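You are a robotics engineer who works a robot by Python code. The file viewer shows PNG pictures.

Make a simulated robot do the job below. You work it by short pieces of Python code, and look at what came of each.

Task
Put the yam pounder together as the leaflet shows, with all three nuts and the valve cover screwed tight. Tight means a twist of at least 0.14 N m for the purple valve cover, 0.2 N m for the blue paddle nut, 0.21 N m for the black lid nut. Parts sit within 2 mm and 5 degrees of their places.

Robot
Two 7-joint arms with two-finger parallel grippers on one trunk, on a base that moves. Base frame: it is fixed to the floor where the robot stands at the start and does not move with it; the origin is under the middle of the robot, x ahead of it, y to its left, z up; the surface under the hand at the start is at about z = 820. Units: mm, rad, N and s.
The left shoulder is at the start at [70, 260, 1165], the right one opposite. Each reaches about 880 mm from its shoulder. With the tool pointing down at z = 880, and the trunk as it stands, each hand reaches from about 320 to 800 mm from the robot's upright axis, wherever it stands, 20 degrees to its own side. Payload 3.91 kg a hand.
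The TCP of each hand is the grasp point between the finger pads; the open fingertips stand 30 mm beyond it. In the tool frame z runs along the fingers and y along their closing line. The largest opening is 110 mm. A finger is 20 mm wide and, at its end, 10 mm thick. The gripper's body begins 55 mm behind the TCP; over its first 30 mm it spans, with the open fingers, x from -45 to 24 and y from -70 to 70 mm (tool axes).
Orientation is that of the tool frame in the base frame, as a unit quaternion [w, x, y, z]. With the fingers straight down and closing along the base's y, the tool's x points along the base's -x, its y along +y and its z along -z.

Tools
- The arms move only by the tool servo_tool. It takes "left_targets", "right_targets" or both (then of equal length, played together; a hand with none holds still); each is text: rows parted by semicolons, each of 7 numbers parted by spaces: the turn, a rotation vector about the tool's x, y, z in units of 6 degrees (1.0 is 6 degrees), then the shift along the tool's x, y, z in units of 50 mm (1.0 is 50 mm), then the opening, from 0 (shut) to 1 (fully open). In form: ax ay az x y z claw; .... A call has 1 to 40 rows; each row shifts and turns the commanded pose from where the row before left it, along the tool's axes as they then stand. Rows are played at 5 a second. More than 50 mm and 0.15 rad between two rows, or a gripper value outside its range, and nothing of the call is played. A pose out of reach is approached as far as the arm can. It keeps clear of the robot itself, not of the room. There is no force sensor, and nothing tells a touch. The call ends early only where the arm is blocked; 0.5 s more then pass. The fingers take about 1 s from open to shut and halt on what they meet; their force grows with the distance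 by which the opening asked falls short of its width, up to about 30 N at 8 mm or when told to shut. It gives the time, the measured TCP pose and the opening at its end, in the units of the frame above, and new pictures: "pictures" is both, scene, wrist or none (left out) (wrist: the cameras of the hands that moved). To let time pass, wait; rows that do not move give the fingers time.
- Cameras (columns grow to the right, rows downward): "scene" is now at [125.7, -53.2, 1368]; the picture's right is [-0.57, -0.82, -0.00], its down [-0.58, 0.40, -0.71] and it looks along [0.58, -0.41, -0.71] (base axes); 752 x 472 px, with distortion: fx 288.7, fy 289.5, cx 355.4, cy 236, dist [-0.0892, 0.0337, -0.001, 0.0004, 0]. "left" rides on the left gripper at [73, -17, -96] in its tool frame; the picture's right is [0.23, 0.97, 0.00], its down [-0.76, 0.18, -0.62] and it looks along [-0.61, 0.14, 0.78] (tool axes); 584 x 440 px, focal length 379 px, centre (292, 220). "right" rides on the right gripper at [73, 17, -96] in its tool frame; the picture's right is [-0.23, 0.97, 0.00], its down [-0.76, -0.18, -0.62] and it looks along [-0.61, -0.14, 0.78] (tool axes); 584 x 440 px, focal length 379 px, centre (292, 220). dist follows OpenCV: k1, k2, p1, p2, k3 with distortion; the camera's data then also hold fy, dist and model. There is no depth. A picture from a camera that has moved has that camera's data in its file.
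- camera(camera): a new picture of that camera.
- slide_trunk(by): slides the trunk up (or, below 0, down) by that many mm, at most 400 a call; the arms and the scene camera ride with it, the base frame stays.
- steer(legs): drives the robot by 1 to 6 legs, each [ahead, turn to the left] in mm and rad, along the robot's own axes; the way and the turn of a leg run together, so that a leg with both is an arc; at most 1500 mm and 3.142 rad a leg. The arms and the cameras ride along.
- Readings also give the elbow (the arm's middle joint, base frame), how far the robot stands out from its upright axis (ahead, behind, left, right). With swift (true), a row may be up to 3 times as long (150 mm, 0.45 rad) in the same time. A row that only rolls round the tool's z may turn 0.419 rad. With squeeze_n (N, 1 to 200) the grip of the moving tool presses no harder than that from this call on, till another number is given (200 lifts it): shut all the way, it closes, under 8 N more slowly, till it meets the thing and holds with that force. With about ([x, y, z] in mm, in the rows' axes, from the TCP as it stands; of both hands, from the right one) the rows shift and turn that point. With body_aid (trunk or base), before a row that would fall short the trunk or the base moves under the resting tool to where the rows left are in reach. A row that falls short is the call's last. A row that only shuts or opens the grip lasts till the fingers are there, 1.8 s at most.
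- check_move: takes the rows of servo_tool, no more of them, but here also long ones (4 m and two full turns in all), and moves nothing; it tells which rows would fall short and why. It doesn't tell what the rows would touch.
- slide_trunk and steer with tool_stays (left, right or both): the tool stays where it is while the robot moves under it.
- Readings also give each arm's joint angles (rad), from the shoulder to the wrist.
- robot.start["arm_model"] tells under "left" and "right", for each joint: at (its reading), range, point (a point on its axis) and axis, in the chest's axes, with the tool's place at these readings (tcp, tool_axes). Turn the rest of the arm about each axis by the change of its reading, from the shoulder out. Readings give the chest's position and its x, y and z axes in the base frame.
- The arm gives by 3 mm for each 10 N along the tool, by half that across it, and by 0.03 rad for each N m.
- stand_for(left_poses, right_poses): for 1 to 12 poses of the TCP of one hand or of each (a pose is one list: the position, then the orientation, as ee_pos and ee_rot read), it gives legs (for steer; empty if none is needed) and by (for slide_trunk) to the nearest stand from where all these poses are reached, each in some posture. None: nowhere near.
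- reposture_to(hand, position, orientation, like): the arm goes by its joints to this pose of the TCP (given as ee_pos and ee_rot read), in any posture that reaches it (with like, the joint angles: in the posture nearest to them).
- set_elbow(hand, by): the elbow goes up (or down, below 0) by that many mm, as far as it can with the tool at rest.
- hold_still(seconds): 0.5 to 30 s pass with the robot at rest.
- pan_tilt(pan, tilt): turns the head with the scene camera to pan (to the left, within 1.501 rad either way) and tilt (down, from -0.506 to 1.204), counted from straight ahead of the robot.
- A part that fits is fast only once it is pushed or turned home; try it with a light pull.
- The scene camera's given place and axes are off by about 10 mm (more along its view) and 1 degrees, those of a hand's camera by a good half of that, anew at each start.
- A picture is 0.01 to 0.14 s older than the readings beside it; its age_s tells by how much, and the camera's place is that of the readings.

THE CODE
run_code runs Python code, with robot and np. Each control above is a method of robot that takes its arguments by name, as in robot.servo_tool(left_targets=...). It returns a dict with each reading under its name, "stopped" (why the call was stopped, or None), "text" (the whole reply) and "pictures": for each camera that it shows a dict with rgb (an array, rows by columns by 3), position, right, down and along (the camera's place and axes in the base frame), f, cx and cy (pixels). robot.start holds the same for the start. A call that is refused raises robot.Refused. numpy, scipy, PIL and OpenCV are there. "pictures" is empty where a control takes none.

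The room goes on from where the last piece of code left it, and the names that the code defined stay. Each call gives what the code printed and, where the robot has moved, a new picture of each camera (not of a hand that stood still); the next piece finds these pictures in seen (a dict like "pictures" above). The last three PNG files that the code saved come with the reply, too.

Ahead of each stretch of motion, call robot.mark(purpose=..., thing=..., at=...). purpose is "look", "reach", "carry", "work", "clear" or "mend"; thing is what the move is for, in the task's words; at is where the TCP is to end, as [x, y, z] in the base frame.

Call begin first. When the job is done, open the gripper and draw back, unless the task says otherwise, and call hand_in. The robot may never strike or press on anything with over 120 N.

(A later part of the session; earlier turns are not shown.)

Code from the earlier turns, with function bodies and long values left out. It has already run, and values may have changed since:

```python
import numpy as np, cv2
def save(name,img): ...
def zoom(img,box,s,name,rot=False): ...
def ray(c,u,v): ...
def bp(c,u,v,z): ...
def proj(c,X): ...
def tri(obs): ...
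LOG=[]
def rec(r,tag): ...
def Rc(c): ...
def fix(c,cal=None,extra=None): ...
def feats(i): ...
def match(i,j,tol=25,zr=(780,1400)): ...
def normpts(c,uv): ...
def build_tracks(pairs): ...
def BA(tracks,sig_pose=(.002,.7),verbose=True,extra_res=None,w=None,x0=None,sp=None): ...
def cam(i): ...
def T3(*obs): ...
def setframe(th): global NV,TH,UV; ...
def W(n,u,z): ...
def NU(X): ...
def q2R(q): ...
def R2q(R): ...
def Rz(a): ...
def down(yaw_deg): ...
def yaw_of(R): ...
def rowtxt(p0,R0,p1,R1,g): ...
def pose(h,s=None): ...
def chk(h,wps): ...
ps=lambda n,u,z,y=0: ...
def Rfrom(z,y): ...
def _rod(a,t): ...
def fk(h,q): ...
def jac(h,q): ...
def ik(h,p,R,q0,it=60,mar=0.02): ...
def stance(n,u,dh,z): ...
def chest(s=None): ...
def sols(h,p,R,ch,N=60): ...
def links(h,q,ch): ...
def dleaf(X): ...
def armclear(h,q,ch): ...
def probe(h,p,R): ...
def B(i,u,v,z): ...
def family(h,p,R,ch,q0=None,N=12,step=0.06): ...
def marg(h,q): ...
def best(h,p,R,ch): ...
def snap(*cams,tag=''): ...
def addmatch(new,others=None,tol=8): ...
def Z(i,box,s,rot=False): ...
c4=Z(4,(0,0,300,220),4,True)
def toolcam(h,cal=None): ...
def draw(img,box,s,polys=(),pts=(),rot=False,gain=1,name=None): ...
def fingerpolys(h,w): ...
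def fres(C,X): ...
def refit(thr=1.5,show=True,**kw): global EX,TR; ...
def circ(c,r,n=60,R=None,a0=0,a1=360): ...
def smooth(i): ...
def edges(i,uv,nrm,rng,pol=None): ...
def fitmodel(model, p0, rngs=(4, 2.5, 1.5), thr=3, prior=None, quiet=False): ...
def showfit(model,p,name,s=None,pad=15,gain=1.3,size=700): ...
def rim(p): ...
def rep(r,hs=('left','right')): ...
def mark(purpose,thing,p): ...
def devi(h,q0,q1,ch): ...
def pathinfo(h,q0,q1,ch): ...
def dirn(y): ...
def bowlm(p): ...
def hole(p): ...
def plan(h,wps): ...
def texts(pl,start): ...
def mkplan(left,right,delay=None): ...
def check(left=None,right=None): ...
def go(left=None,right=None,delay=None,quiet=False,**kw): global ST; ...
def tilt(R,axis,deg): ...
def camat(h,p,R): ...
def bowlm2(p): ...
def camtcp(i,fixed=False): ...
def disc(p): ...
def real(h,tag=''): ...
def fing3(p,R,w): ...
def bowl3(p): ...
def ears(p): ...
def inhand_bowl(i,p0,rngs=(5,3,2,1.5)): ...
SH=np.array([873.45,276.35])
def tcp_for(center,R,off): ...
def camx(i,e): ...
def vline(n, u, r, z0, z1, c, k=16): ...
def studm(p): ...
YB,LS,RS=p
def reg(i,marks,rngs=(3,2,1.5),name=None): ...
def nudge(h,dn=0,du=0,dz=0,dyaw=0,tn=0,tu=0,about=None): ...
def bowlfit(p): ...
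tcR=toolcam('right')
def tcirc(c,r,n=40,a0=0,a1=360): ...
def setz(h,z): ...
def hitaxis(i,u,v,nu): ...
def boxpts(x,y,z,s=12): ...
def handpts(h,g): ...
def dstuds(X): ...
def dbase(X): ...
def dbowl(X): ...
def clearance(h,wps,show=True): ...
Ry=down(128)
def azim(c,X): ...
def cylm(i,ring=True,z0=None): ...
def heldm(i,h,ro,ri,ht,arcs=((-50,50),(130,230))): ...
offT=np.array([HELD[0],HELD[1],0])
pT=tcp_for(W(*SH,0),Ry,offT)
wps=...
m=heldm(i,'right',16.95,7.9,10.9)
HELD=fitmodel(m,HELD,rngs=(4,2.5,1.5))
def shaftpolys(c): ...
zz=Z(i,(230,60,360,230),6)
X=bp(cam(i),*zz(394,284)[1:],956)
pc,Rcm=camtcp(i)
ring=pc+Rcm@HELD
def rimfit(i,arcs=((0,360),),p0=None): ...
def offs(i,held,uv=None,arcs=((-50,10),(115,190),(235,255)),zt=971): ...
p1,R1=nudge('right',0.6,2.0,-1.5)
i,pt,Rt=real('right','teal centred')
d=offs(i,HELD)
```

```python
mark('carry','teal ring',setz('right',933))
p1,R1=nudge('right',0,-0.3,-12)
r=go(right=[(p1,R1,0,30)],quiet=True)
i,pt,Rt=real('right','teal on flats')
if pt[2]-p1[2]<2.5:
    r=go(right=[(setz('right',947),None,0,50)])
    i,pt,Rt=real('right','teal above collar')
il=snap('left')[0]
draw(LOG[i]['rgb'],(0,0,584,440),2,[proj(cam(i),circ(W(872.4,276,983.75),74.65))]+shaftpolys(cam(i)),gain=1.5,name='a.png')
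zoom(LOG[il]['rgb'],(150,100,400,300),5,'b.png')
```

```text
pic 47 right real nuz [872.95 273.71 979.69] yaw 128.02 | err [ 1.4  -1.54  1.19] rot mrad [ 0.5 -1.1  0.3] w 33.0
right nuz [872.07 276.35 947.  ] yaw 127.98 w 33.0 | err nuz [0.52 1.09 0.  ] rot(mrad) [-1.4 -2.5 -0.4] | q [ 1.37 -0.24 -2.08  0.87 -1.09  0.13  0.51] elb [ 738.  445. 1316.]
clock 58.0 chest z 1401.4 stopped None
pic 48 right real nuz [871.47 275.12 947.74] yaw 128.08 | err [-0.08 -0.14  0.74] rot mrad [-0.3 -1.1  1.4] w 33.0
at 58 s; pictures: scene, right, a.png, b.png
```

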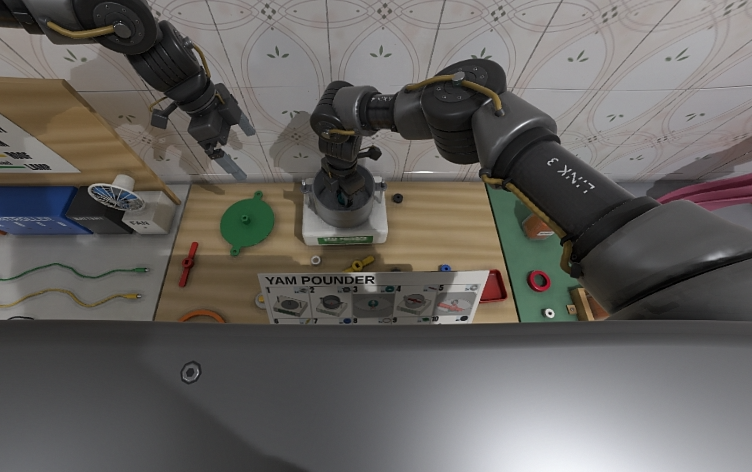

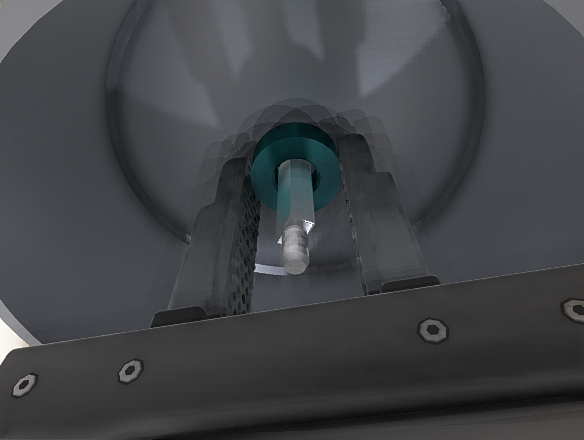

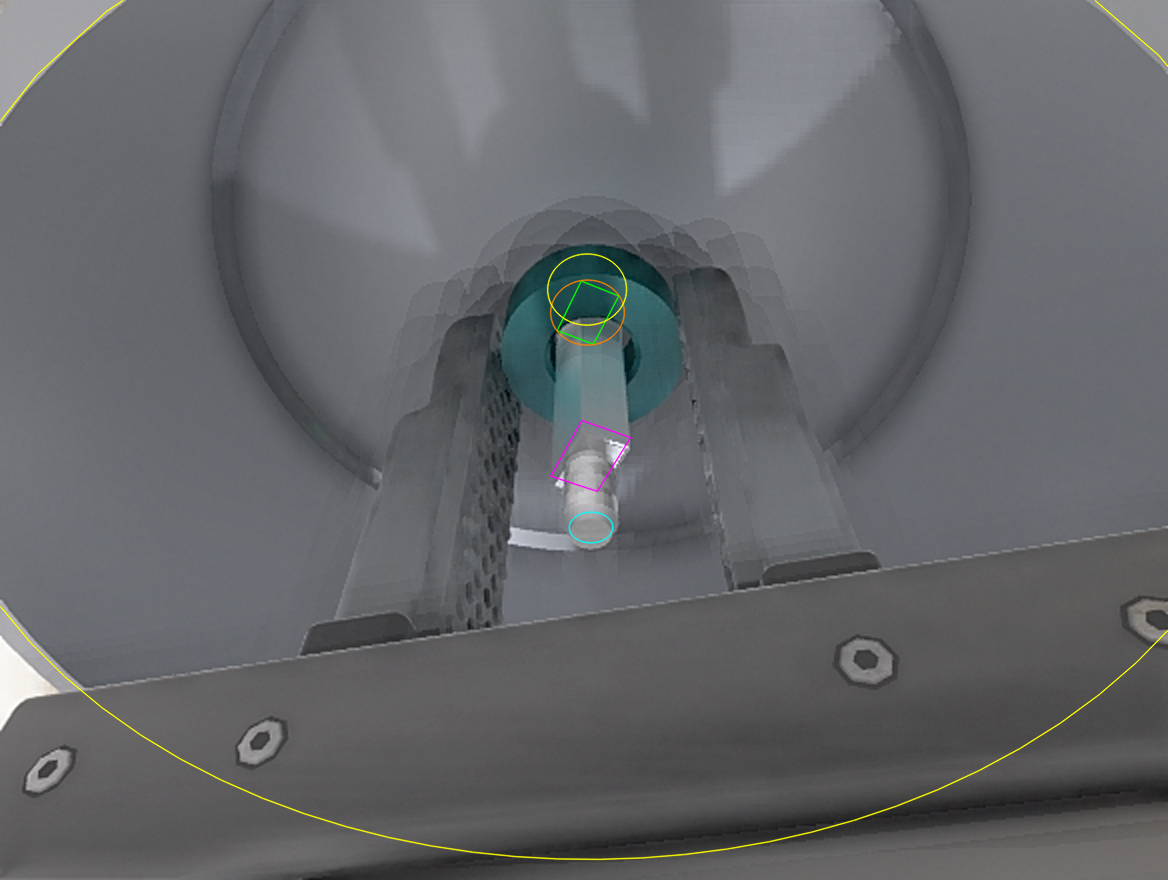

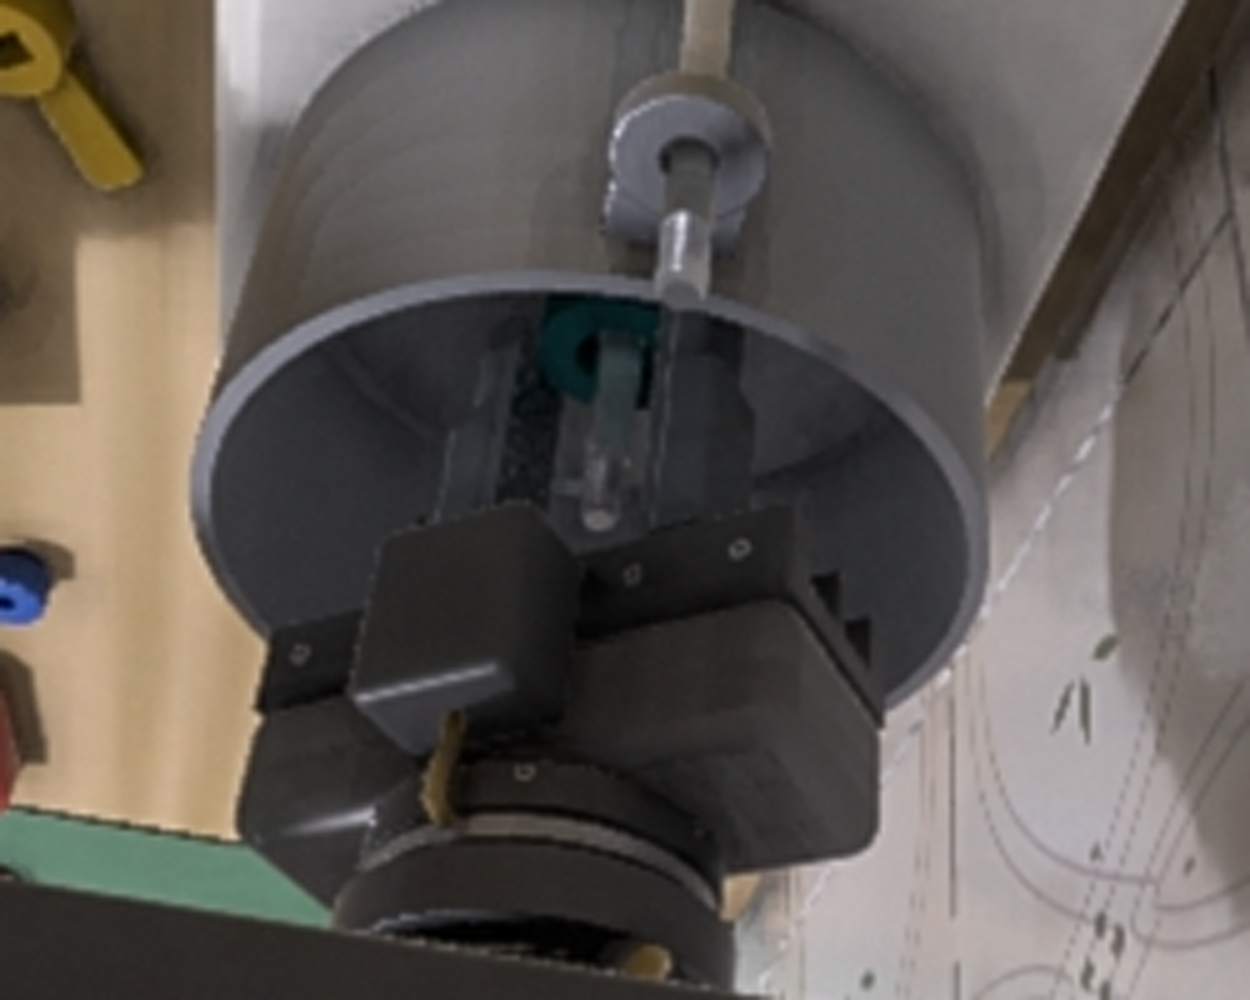

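```python
mark('work','teal ring',setz('right',931))
r=go(right=[(setz('right',937),None,0,30),(setz('right',930.5),None,0,15)])
i,pt,Rt=real('right','teal pressed'); il=snap('left')[0]
m=heldm(i,'right',16.95,0,10.9); p=fitmodel(m,HELD,rngs=(4,2.5,1.5))
draw(LOG[i]['rgb'],(230,110,360,320),5,shaftpolys(cam(i)),gain=1.6,name='a.png')
zoom(LOG[il]['rgb'],(150,100,400,300),5,'b.png')
```

```text
right nuz [872.29 274.89 935.8 ] yaw 127.98 w 33.0 | err nuz [ 0.73 -0.37  5.3 ] rot(mrad) [-1.4 -2.5 -0.4] | q [ 1.35 -0.26 -2.1   0.81 -1.08  0.15  0.48] elb [ 736.  436. 1304.]
clock 59.2 chest z 1401.2 stopped None
pic 50 right real nuz [872.23 274.98 936.32] yaw 127.98 | err [ 0.68 -0.27  5.82] rot mrad [-1.4 -1.5 -0.3] w 33.0
fit [ 1.39 -0.16 21.5 ] n 59 med 0.32 sd [0.12 0.05 0.2 ]
at 59 s; pictures: scene, right, a.png, b.png
```

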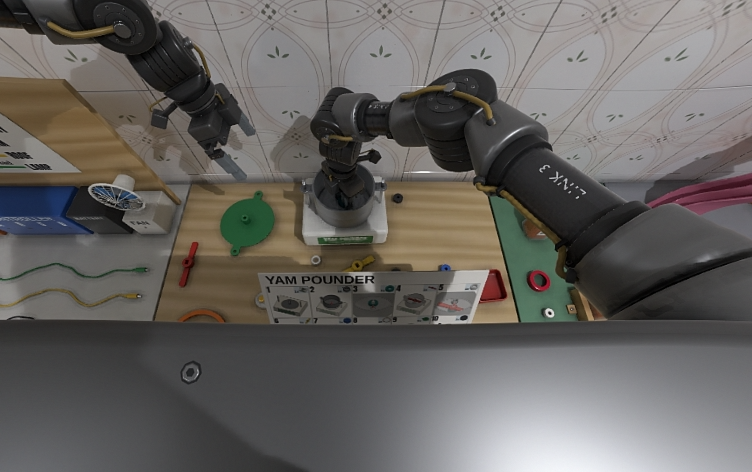

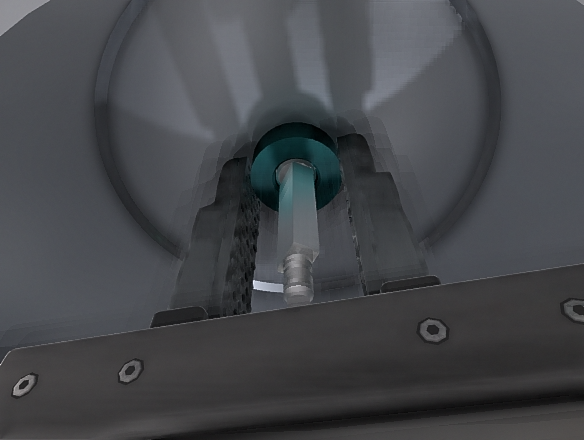

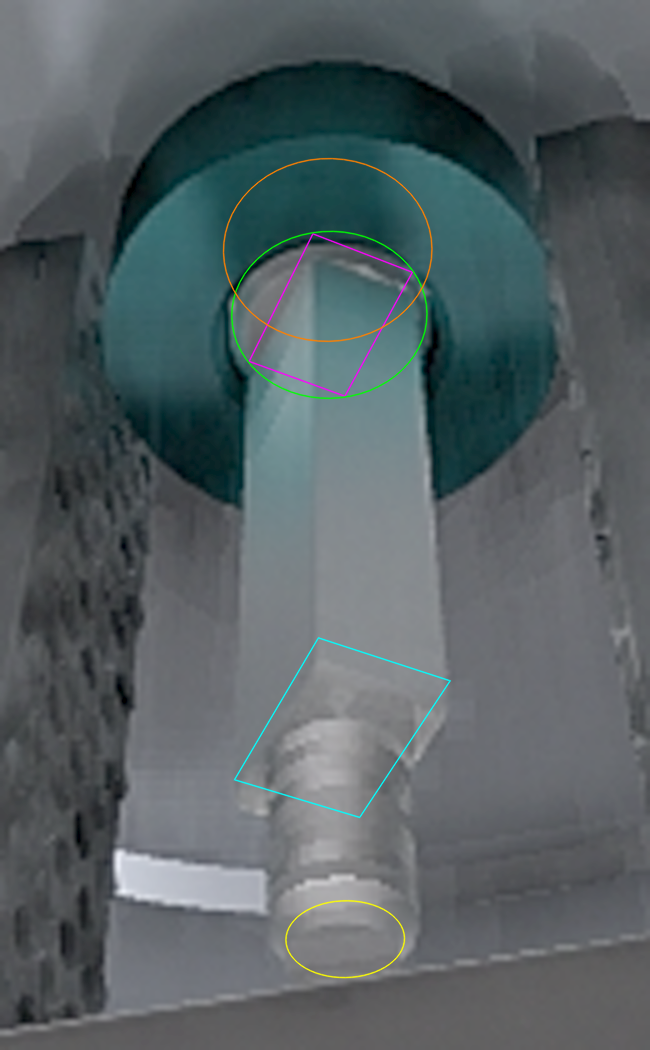

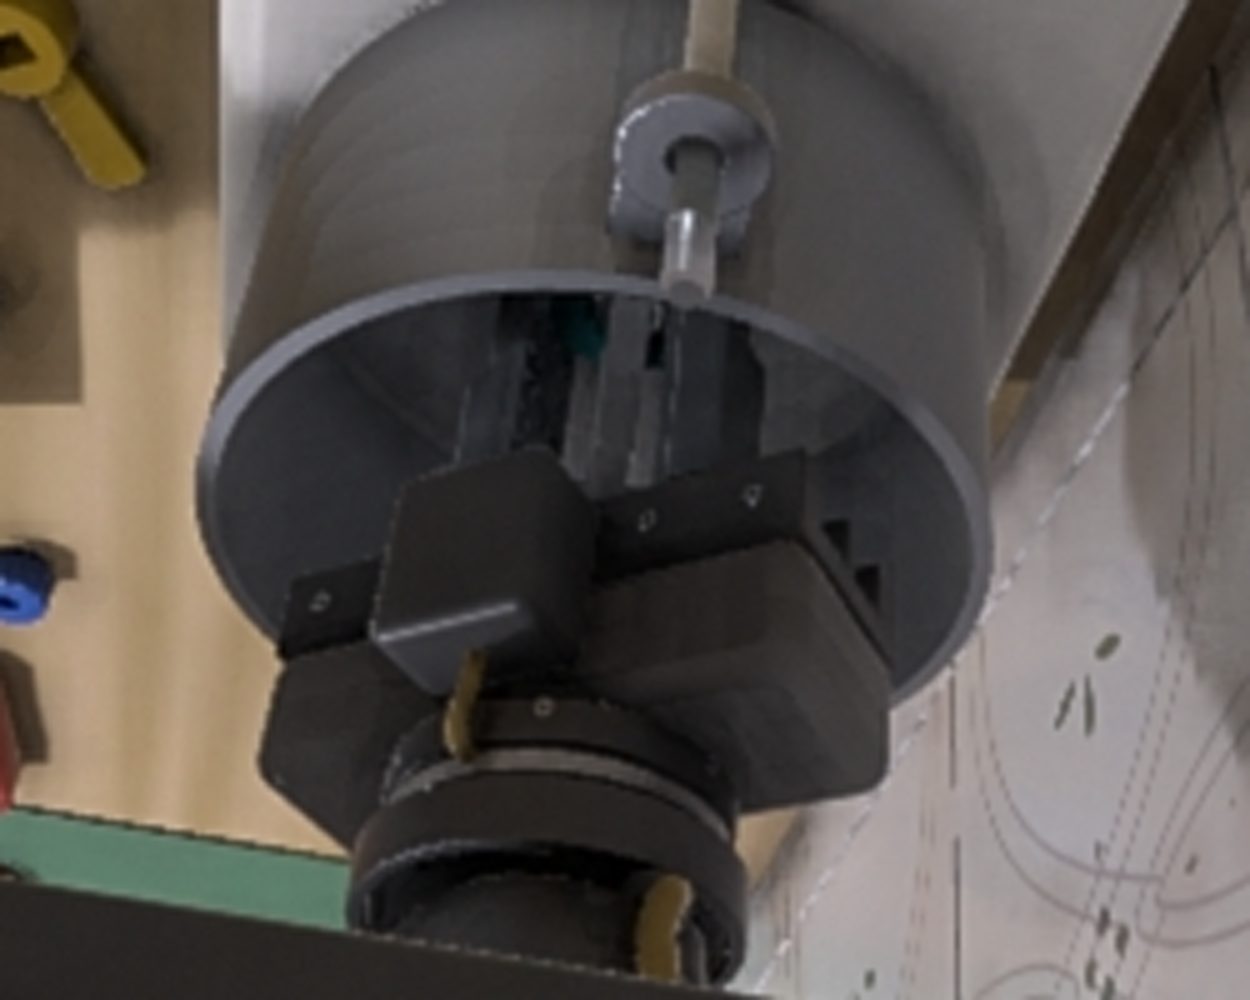

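```python
iT=i
for j,c0 in((10,(858.8,578.6)),(13,(836.4,533.2)),(21,(816.8,493.4))):
    def m(p):
        n,u,zr,dp,rh,rf,df=p; c=cam(j); a=azim(c,W(n,u,zr))
        return [(j,c,circ(W(n,u,zr),74.65,120),[1/3]*3),(j,c,circ(W(n,u,zr-dp),rh,24,a0=a-70,a1=a+70),None),(j,c,circ(W(n,u,zr-df),rf,70,a0=a+100,a1=a+260),None)]
    p=fitmodel(m,[*c0,903.6,81.5,8.2,72.3,81.5],rngs=(2,1.5,1.2),prior=[3,3,3,3,.03,3,3])
    if j==21: showfit(m,p,'a.png',size=1000,gain=1.6)
draw(LOG[iT]['rgb'],(60,0,530,290),3,[proj(cam(iT),circ(W(872.6,276,902.5),72.3)),proj(cam(iT),circ(W(872.6,276,905),74.65))],gain=1.6,name='b.png')
```

```text
fit [858.72 578.06 903.33  80.7    8.2   72.01  81.27] n 218 med 0.05 sd [0.05 0.03 0.1  0.25 0.03 0.21 0.45]
fit [836.25 533.26 903.69  80.93   8.2   71.22  79.95] n 151 med 0.06 sd [0.04 0.03 0.04 0.26 0.03 0.23 0.46]
fit [816.82 493.39 903.17  80.88   8.2   71.85  80.97] n 135 med 0.07 sd [0.04 0.03 0.05 0.15 0.03 0.35 0.45]
at 59 s; pictures: a.png, b.png
```

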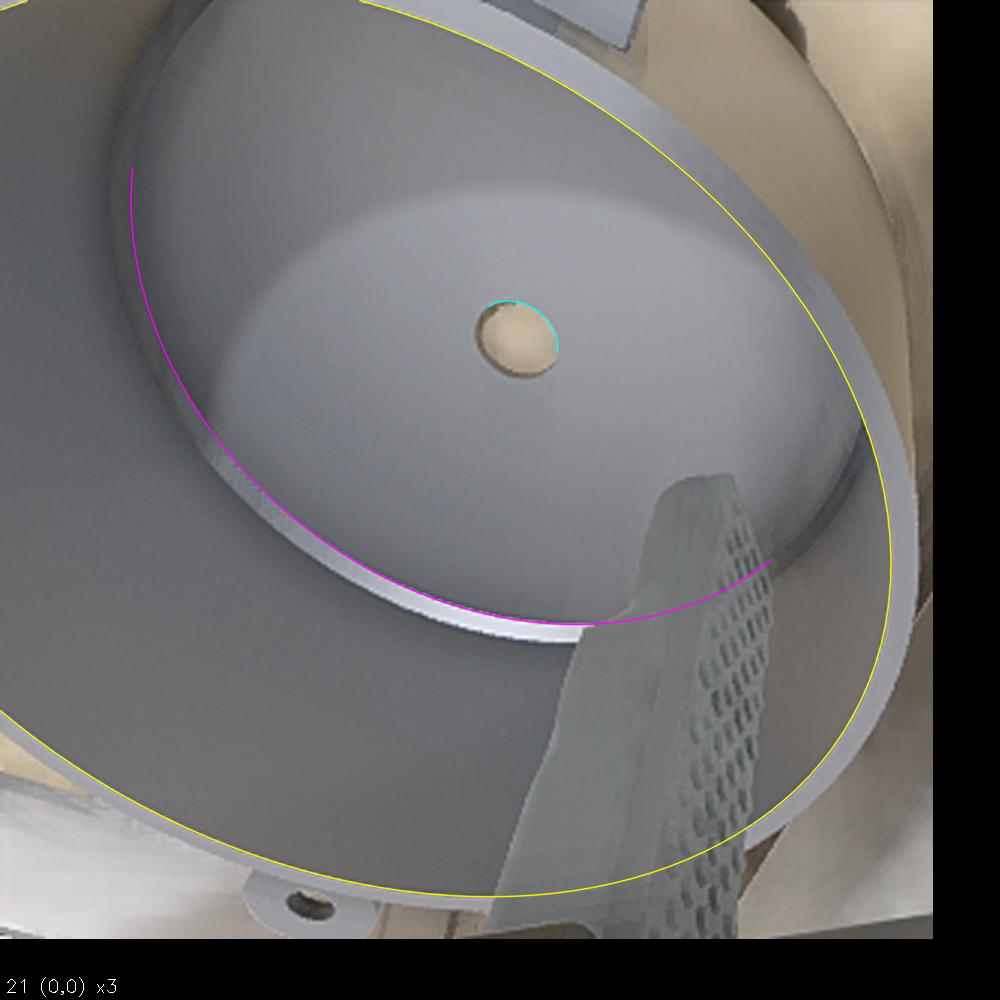

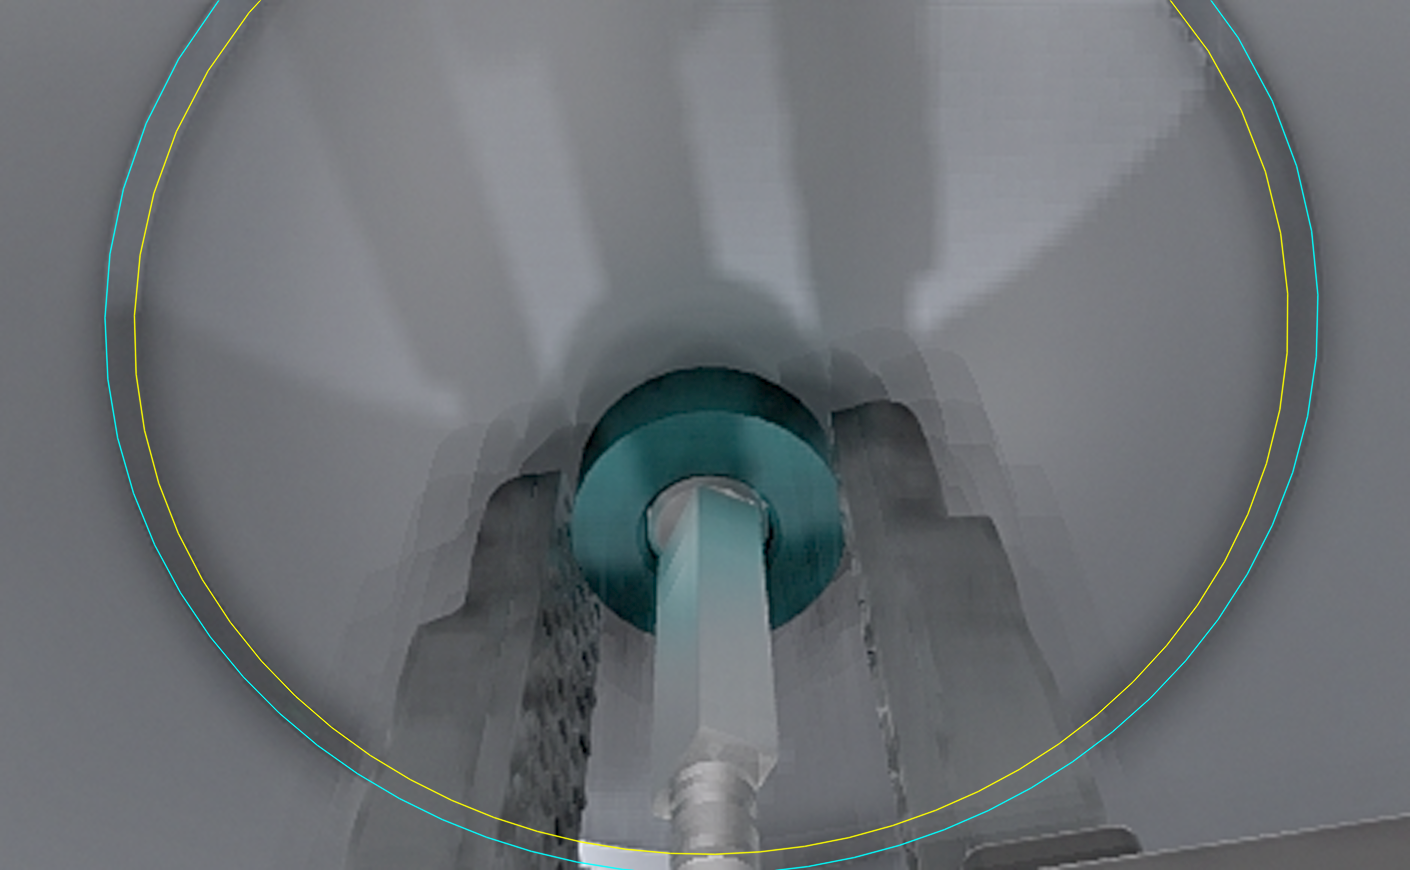

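```python
c=cam(iT); a=azim(c,W(*SH,903))
def m(p): return [(iT,c,circ(W(*p),71.8,50,a0=a+s0,a1=a+s1),None) for s0,s1 in((55,135),(225,305),(168,173))]
pf=fitmodel(m,[872.6,276,903],rngs=(3,2,1.5))
def m2(p):
    n,u,z,ht=p
    return [(iT,c,circ(W(n,u,z),16.95,50,a0=a-120,a1=a+120),None),(iT,c,circ(W(n,u,z),16.95,10,a0=a+125,a1=a+145),None),(iT,c,circ(W(n,u,z),16.95,10,a0=a-145,a1=a-125),None),(iT,c,circ(W(n,u,z-ht),16.95,30,a0=a-60,a1=a+60),None)]
pr_=fitmodel(m2,[873,276,914.9,10.9],rngs=(3,2,1.5))
showfit(lambda p:m(pf)+m2(pr_),0,'a.png',size=1300,gain=1.6)
print('floor',pf[2],'ring bottom',pr_[2]-pr_[3])
```

```text
fit [872.83 276.05 901.76] n 112 med 0.15 sd [0.03 0.06 0.05]
fit [872.93 275.56 914.26  11.85] n 99 med 0.1 sd [0.04 0.07 0.12 0.1 ]
floor 901.7550444534677 ring bottom 902.4106163309986
at 59 s; pictures: a.png
```

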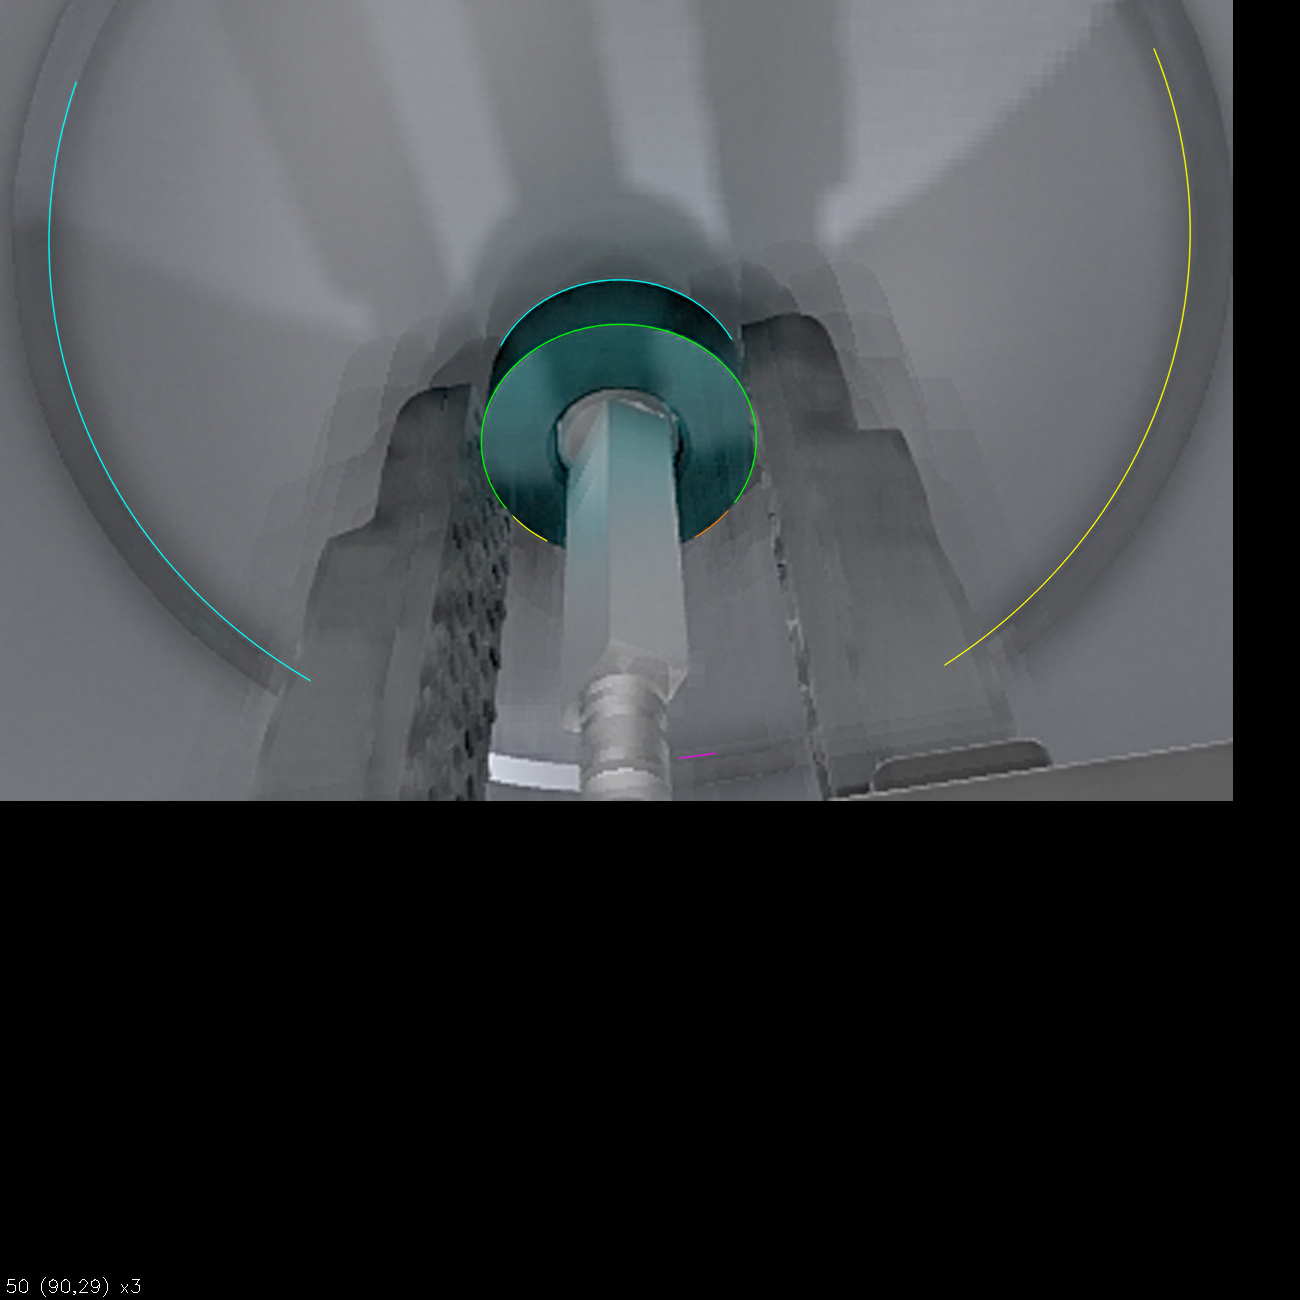

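```python
ZT=818.3
t1=B(7,196,243,824);t2=B(7,183,286.5,824); print(t1,t2)
a4=[B(*c4(349,315),824),B(*c4(225,500),824),B(*c4(293,393),834)]; print(a4)
yR=np.degrees(np.arctan2(a4[1][1]-a4[0][1],a4[0][0]-a4[1][0])); RD_=a4[2]; print(yR)
mark('clear','teal ring',setz('right',1050))
r=go(right=[(setz('right',935.5),None,0),(None,None,0.45),(setz('right',1000),None,0.45,160)],quiet=True)
Rw=[(setz('right',1056),None,0.45,200),(W(800,490,1090),down(128),0.6,200)]
Lw=[(W(790,-90,1060),down(yR-35),0.7,200),(W(RD_[0],RD_[1],935),down(yR),0.55,200)]
clearance('right',Rw);clearance('left',Lw); print(check(Lw,Rw))
mark('reach','red paddle',Lw[-1][0])
r=go(left=Lw,right=Rw)
i,pt,Rt=real('left','over red'); ir,isc=snap('right','scene')
```

```text
[ 794.35 -157.96  824.  ] [ 663.89 -166.1   824.  ]
[array([ 792.25, -161.03,  824.  ]), array([ 664.81, -167.75,  824.  ]), array([ 730.24, -164.74,  834.  ])]
-3.0191904816249253
right 8 rows; clear: leaflet 122 arm 188 wall 64 studs 40 base 84 bowl 36 table 165 | joints 0.20 j7 2.23 ok 1 end q [ 1.67  0.46 -1.91  1.91 -1.26 -0.02  0.75]
left 12 rows; clear: leaflet 185 arm 248 wall 82 studs 151 base 218 bowl 178 table 86 | joints 0.30 j7 0.84 ok 1 end q [ 1.39  1.09 -2.12  1.76 -0.88 -0.21  2.16]
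every row is in reach
left nuz [ 729.91 -164.62  935.8 ] yaw -3.19 w 60.0 | err nuz [-0.33  0.12  0.8 ] rot(mrad) [ 2.6  3.7 -2.9] | q [ 1.39  1.09 -2.12  1.77 -0.88 -0.21  2.16] elb [ 596. -287. 1354.]
right nuz [ 799.69  490.94 1091.5 ] yaw 127.82 w 65.8 | err nuz [-0.31  0.94  1.5 ] rot(mrad) [ 3.3  3.  -3.2] | q [ 1.72  0.45 -1.98  1.92 -1.2   0.01  0.76] elb [ 734.  699. 1442.]
clock 64.2 chest z 1402.6 stopped None
pic 52 left real nuz [ 730.82 -165.18  935.24] yaw -3.17 | err [ 0.58 -0.44  0.24] rot mrad [ 1.3  4.9 -2.7] w 60.0
at 64 s; pictures: scene, right, left
```

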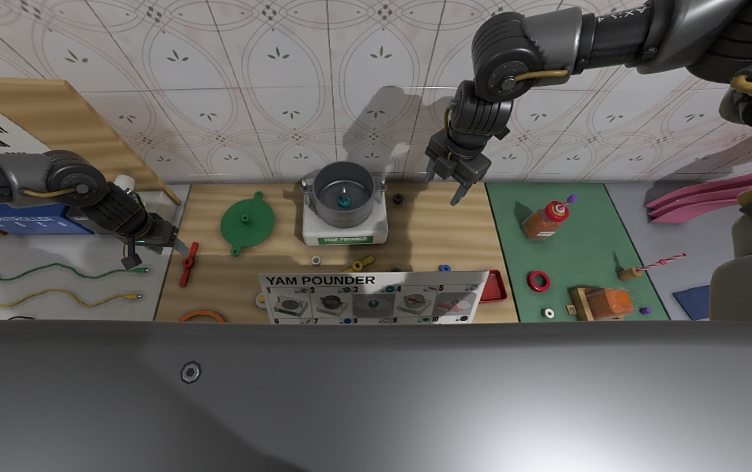

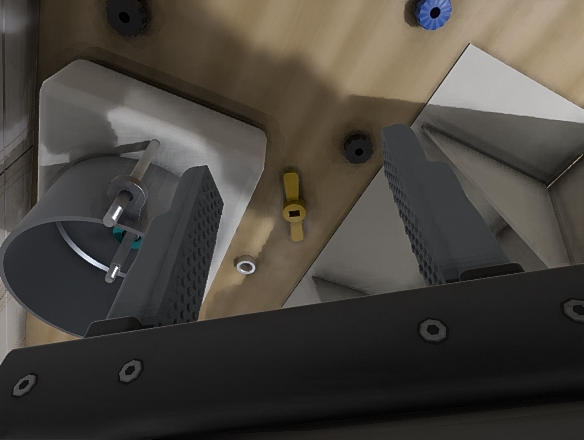

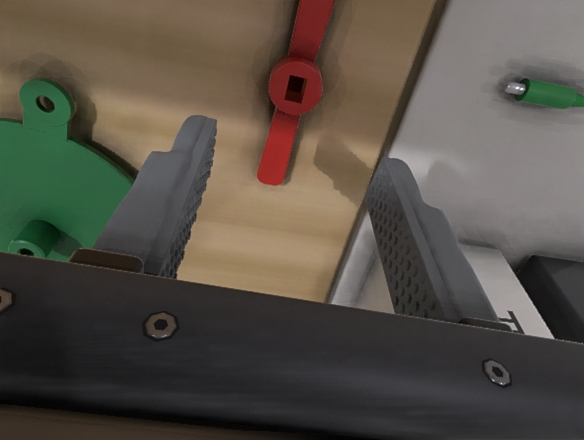

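```python
def seg(a,b,n=12): return np.array(a)+(np.array(b)-np.array(a))*np.linspace(0,1,n)[:,None]
def padpolys(C,ex,ey,up,ro,a,b,bw,bz,ht,near=1,Ls=((18,52),(18,52))):
    # hub top circle, slot, blade edges; ex along the blade
    t=np.radians(np.linspace(0,360,60)); out=[C+ro*(np.cos(t)[:,None]*ex+np.sin(t)[:,None]*ey)]
    for s in(1,-1):
        out.append(seg(C+s*b*ey-.8*a*ex,C+s*b*ey+.8*a*ex)); out.append(seg(C+s*a*ex-.8*b*ey,C+s*a*ex+.8*b*ey))
    for d,L in zip((1,-1),Ls):
        if L:
            for s in(1,-1): out.append(seg(C+d*L[0]*ex+s*bw*ey-bz*up,C+d*L[1]*ex+s*bw*ey-bz*up,20))
    return out
UP=np.array([0,0,1.])
def redm(p):
    n,u,z,y,ro,a,b,bw=p; c=cam(i)
    return [(i,c,P,None) for P in padpolys(W(n,u,z),dirn(y),dirn(y+90),UP,ro,a,b,bw,9,16,Ls=((20,55),(18,38)))]
e=B(i,296,89,834); print(e)
p=fitmodel(redm,[e[0],e[1],834,-3,14,6.5,4.5,8],rngs=(4,2.5,1.5),prior=[3,3,.3,5,3,3,3,3]); showfit(redm,p,'a.png',size=1100,gain=1.5,pad=25); RED=p
```

```text
[ 729.82 -165.57  834.  ]
fit [ 729.87 -165.1   834.04   -4.08   13.81    6.55    4.59    7.74] n 189 med 0.17 sd [0.11 0.03 0.3  0.05 0.03 0.04 0.05 0.03]
at 64 s; pictures: a.png
```

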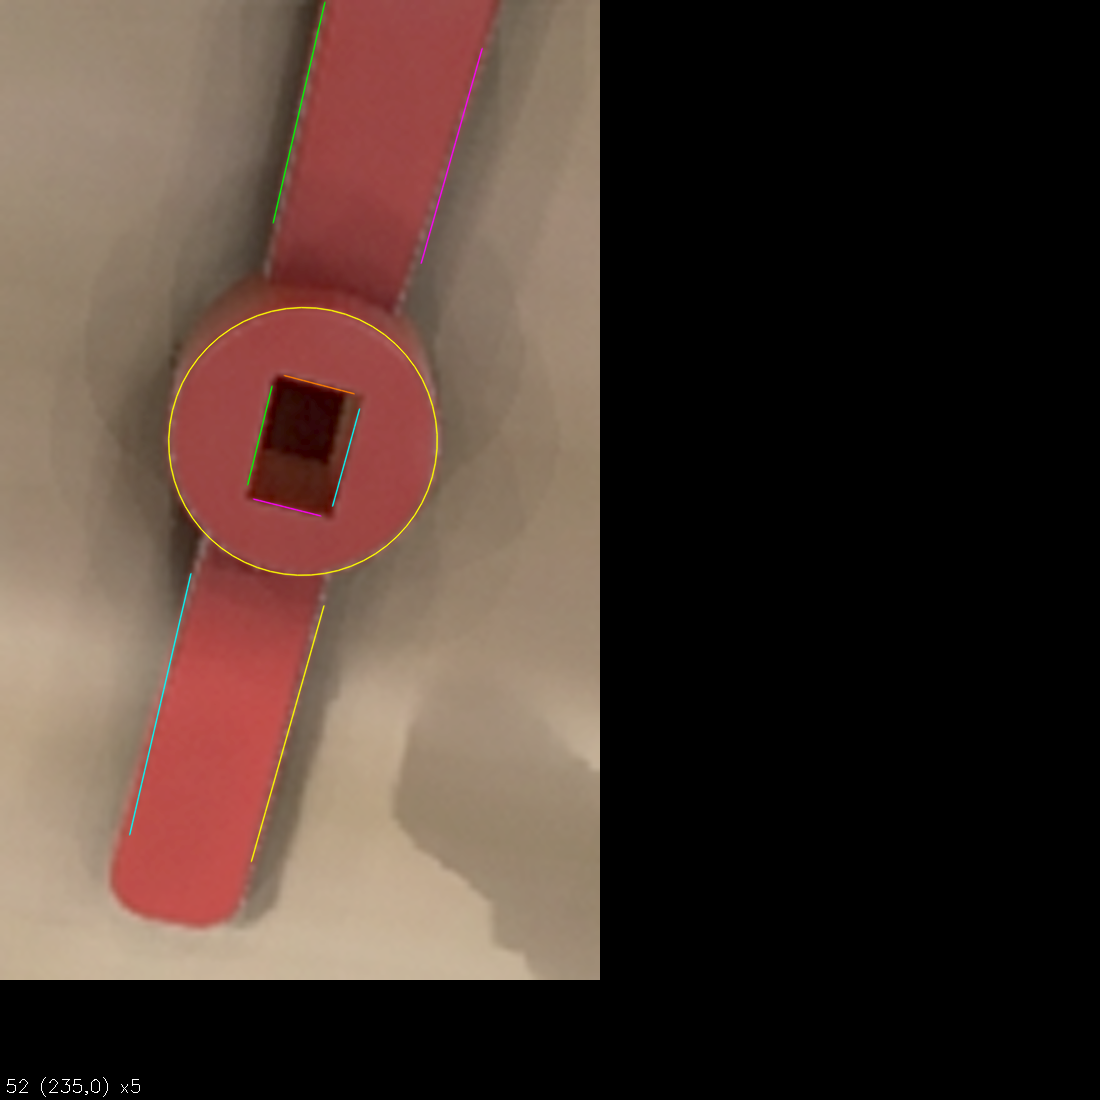

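```python
pg=W(RED[0],RED[1],852.5); Rg=down(RED[3])
mark('reach','red paddle',pg)
r=go(left=[(pg+[0,0,18],Rg,0.42,150),(pg,Rg,0.40,50),(None,None,0)])
i,pt,Rt=real('left','red gripped')
tcL=toolcam('left')
def heldpad(i,h,a,b,bw,ro=13.9,turn=0):
    c=toolcam(h)
    def m(p):
        x,y,z,ang=p; t=np.radians(ang); ex=np.array([np.cos(t),np.sin(t),0]); ey=np.array([-np.sin(t),np.cos(t),0])
        return [(i,c,P,None) for P in padpolys(np.array([x,y,z]),ex,ey,-UP,ro,a,b,bw,9,16,Ls=((20,50),(20,50)))]
    return m
m=heldpad(i,'left',6.55,4.6,7.75); p=fitmodel(m,[0,0,pt[2]-833.7,0],rngs=(8,5,2.5,1.5)); showfit(m,p,'a.png',gain=1.5,size=1000,pad=30); HELD=p
```

```text
left nuz [ 731.95 -165.15  851.9 ] yaw -4.24 w 26.4 | err nuz [ 2.08 -0.05 -0.6 ] rot(mrad) [ 2.  -0.3 -2.8] | q [ 1.18  0.97 -2.13  1.53 -0.68 -0.19  2.06] elb [ 618. -256. 1301.]
clock 66.2 chest z 1405.5 stopped None
pic 55 left real nuz [ 732.56 -164.58  852.38] yaw -4.18 | err [ 2.69  0.52 -0.12] rot mrad [ 0.3  0.  -1.7] w 26.4
fit [ 0.72  0.12 18.51 -0.52] n 165 med 0.28 sd [0.12 0.03 0.2  0.04]
at 66 s; pictures: scene, left, a.png
```

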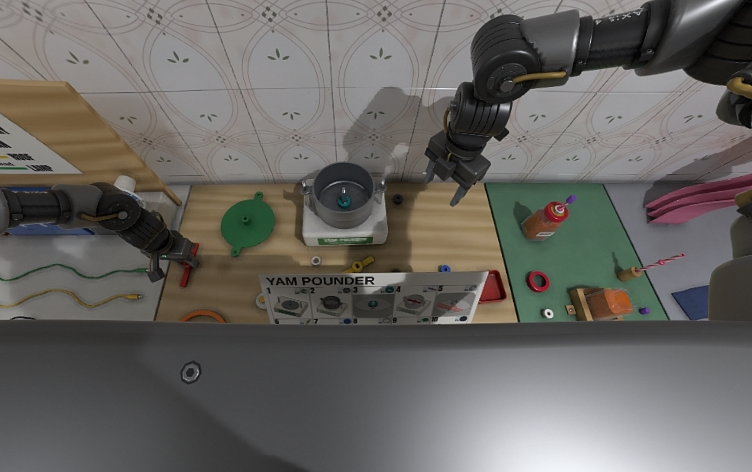

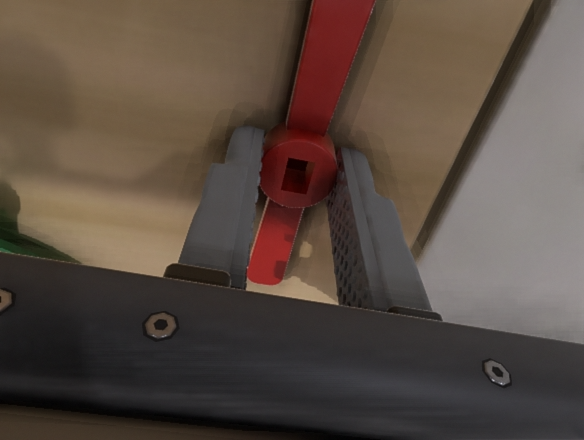

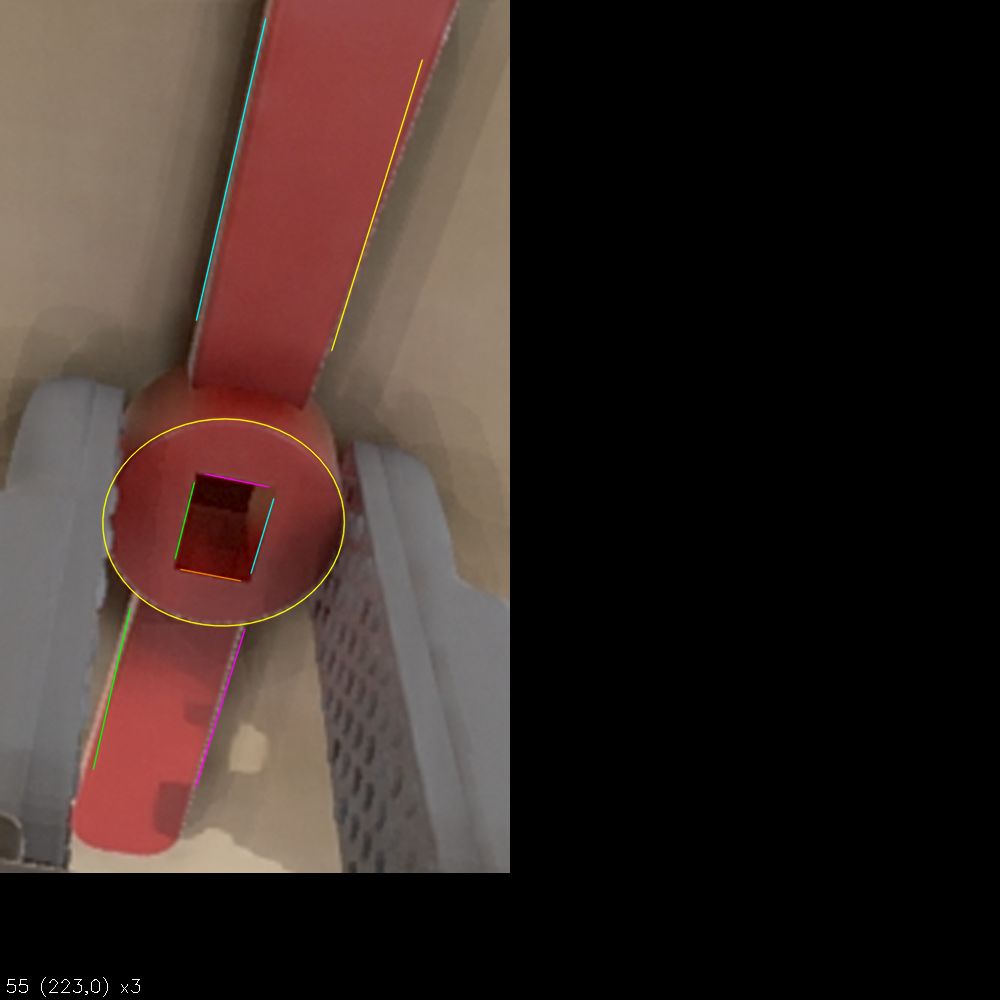

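```python
Rs=down(YB-90+HELD[3]); pT=tcp_for(W(873.0,276.2,0),Rs,[HELD[0],HELD[1],0])
wps=[(setz('left',900),None,0,120),(W(790,-10,1058),down(-45),0,240),(np.r_[pT[:2],1060],Rs,0,220),(np.r_[pT[:2],1020],Rs,0,90)]
clearance('left',wps); print(check(left=wps))
mark('carry','red paddle',wps[-1][0])
r=go(left=wps)
i,pt,Rt=real('left','red above shaft'); ir=snap('right')[0]
m=heldpad(i,'left',6.55,4.6,7.9); HELD=fitmodel(m,HELD,rngs=(3,2.5,1.5))
rf=rimfit(i,((0,360),))
draw(LOG[i]['rgb'],(0,0,584,340),2.5,[proj(cam(i),circ(W(*rf),74.65))]+[proj(c,P) for _,c,P,_ in m(HELD)],gain=1.4,name='a.png')
zoom(LOG[ir]['rgb'],(0,130,220,350),5,'b.png')
```

```text
left 17 rows; clear: leaflet 139 arm 189 wall 66 studs 29 base 90 bowl 45 table 15 | joints 0.29 j7 0.90 ok 1 end q [ 1.56 -0.05 -2.06  1.25 -1.1   0.14  1.37]
every row is in reach
left nuz [ 872.92  278.38 1020.8 ] yaw -89.47 w 26.4 | err nuz [0.03 1.46 0.8 ] rot(mrad) [ 2.2  3.9 -1.9] | q [ 1.57 -0.06 -2.08  1.26 -1.09  0.15  1.38] elb [ 774.   89. 1391.]
clock 70.1 chest z 1405.5 stopped None
pic 56 left real nuz [ 873.15  278.34 1021.17] yaw -89.49 | err [0.26 1.41 1.17] rot mrad [ 4.   4.7 -2.1] w 26.4
fit [ 1.1   0.05 18.08 -0.08] n 161 med 0.29 sd [0.11 0.04 0.18 0.04]
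fit [872.92 276.34 983.27] n 50 med 0.06 sd [0.02 0.04 0.03]
at 70 s; pictures: scene, left, a.png, b.png
```

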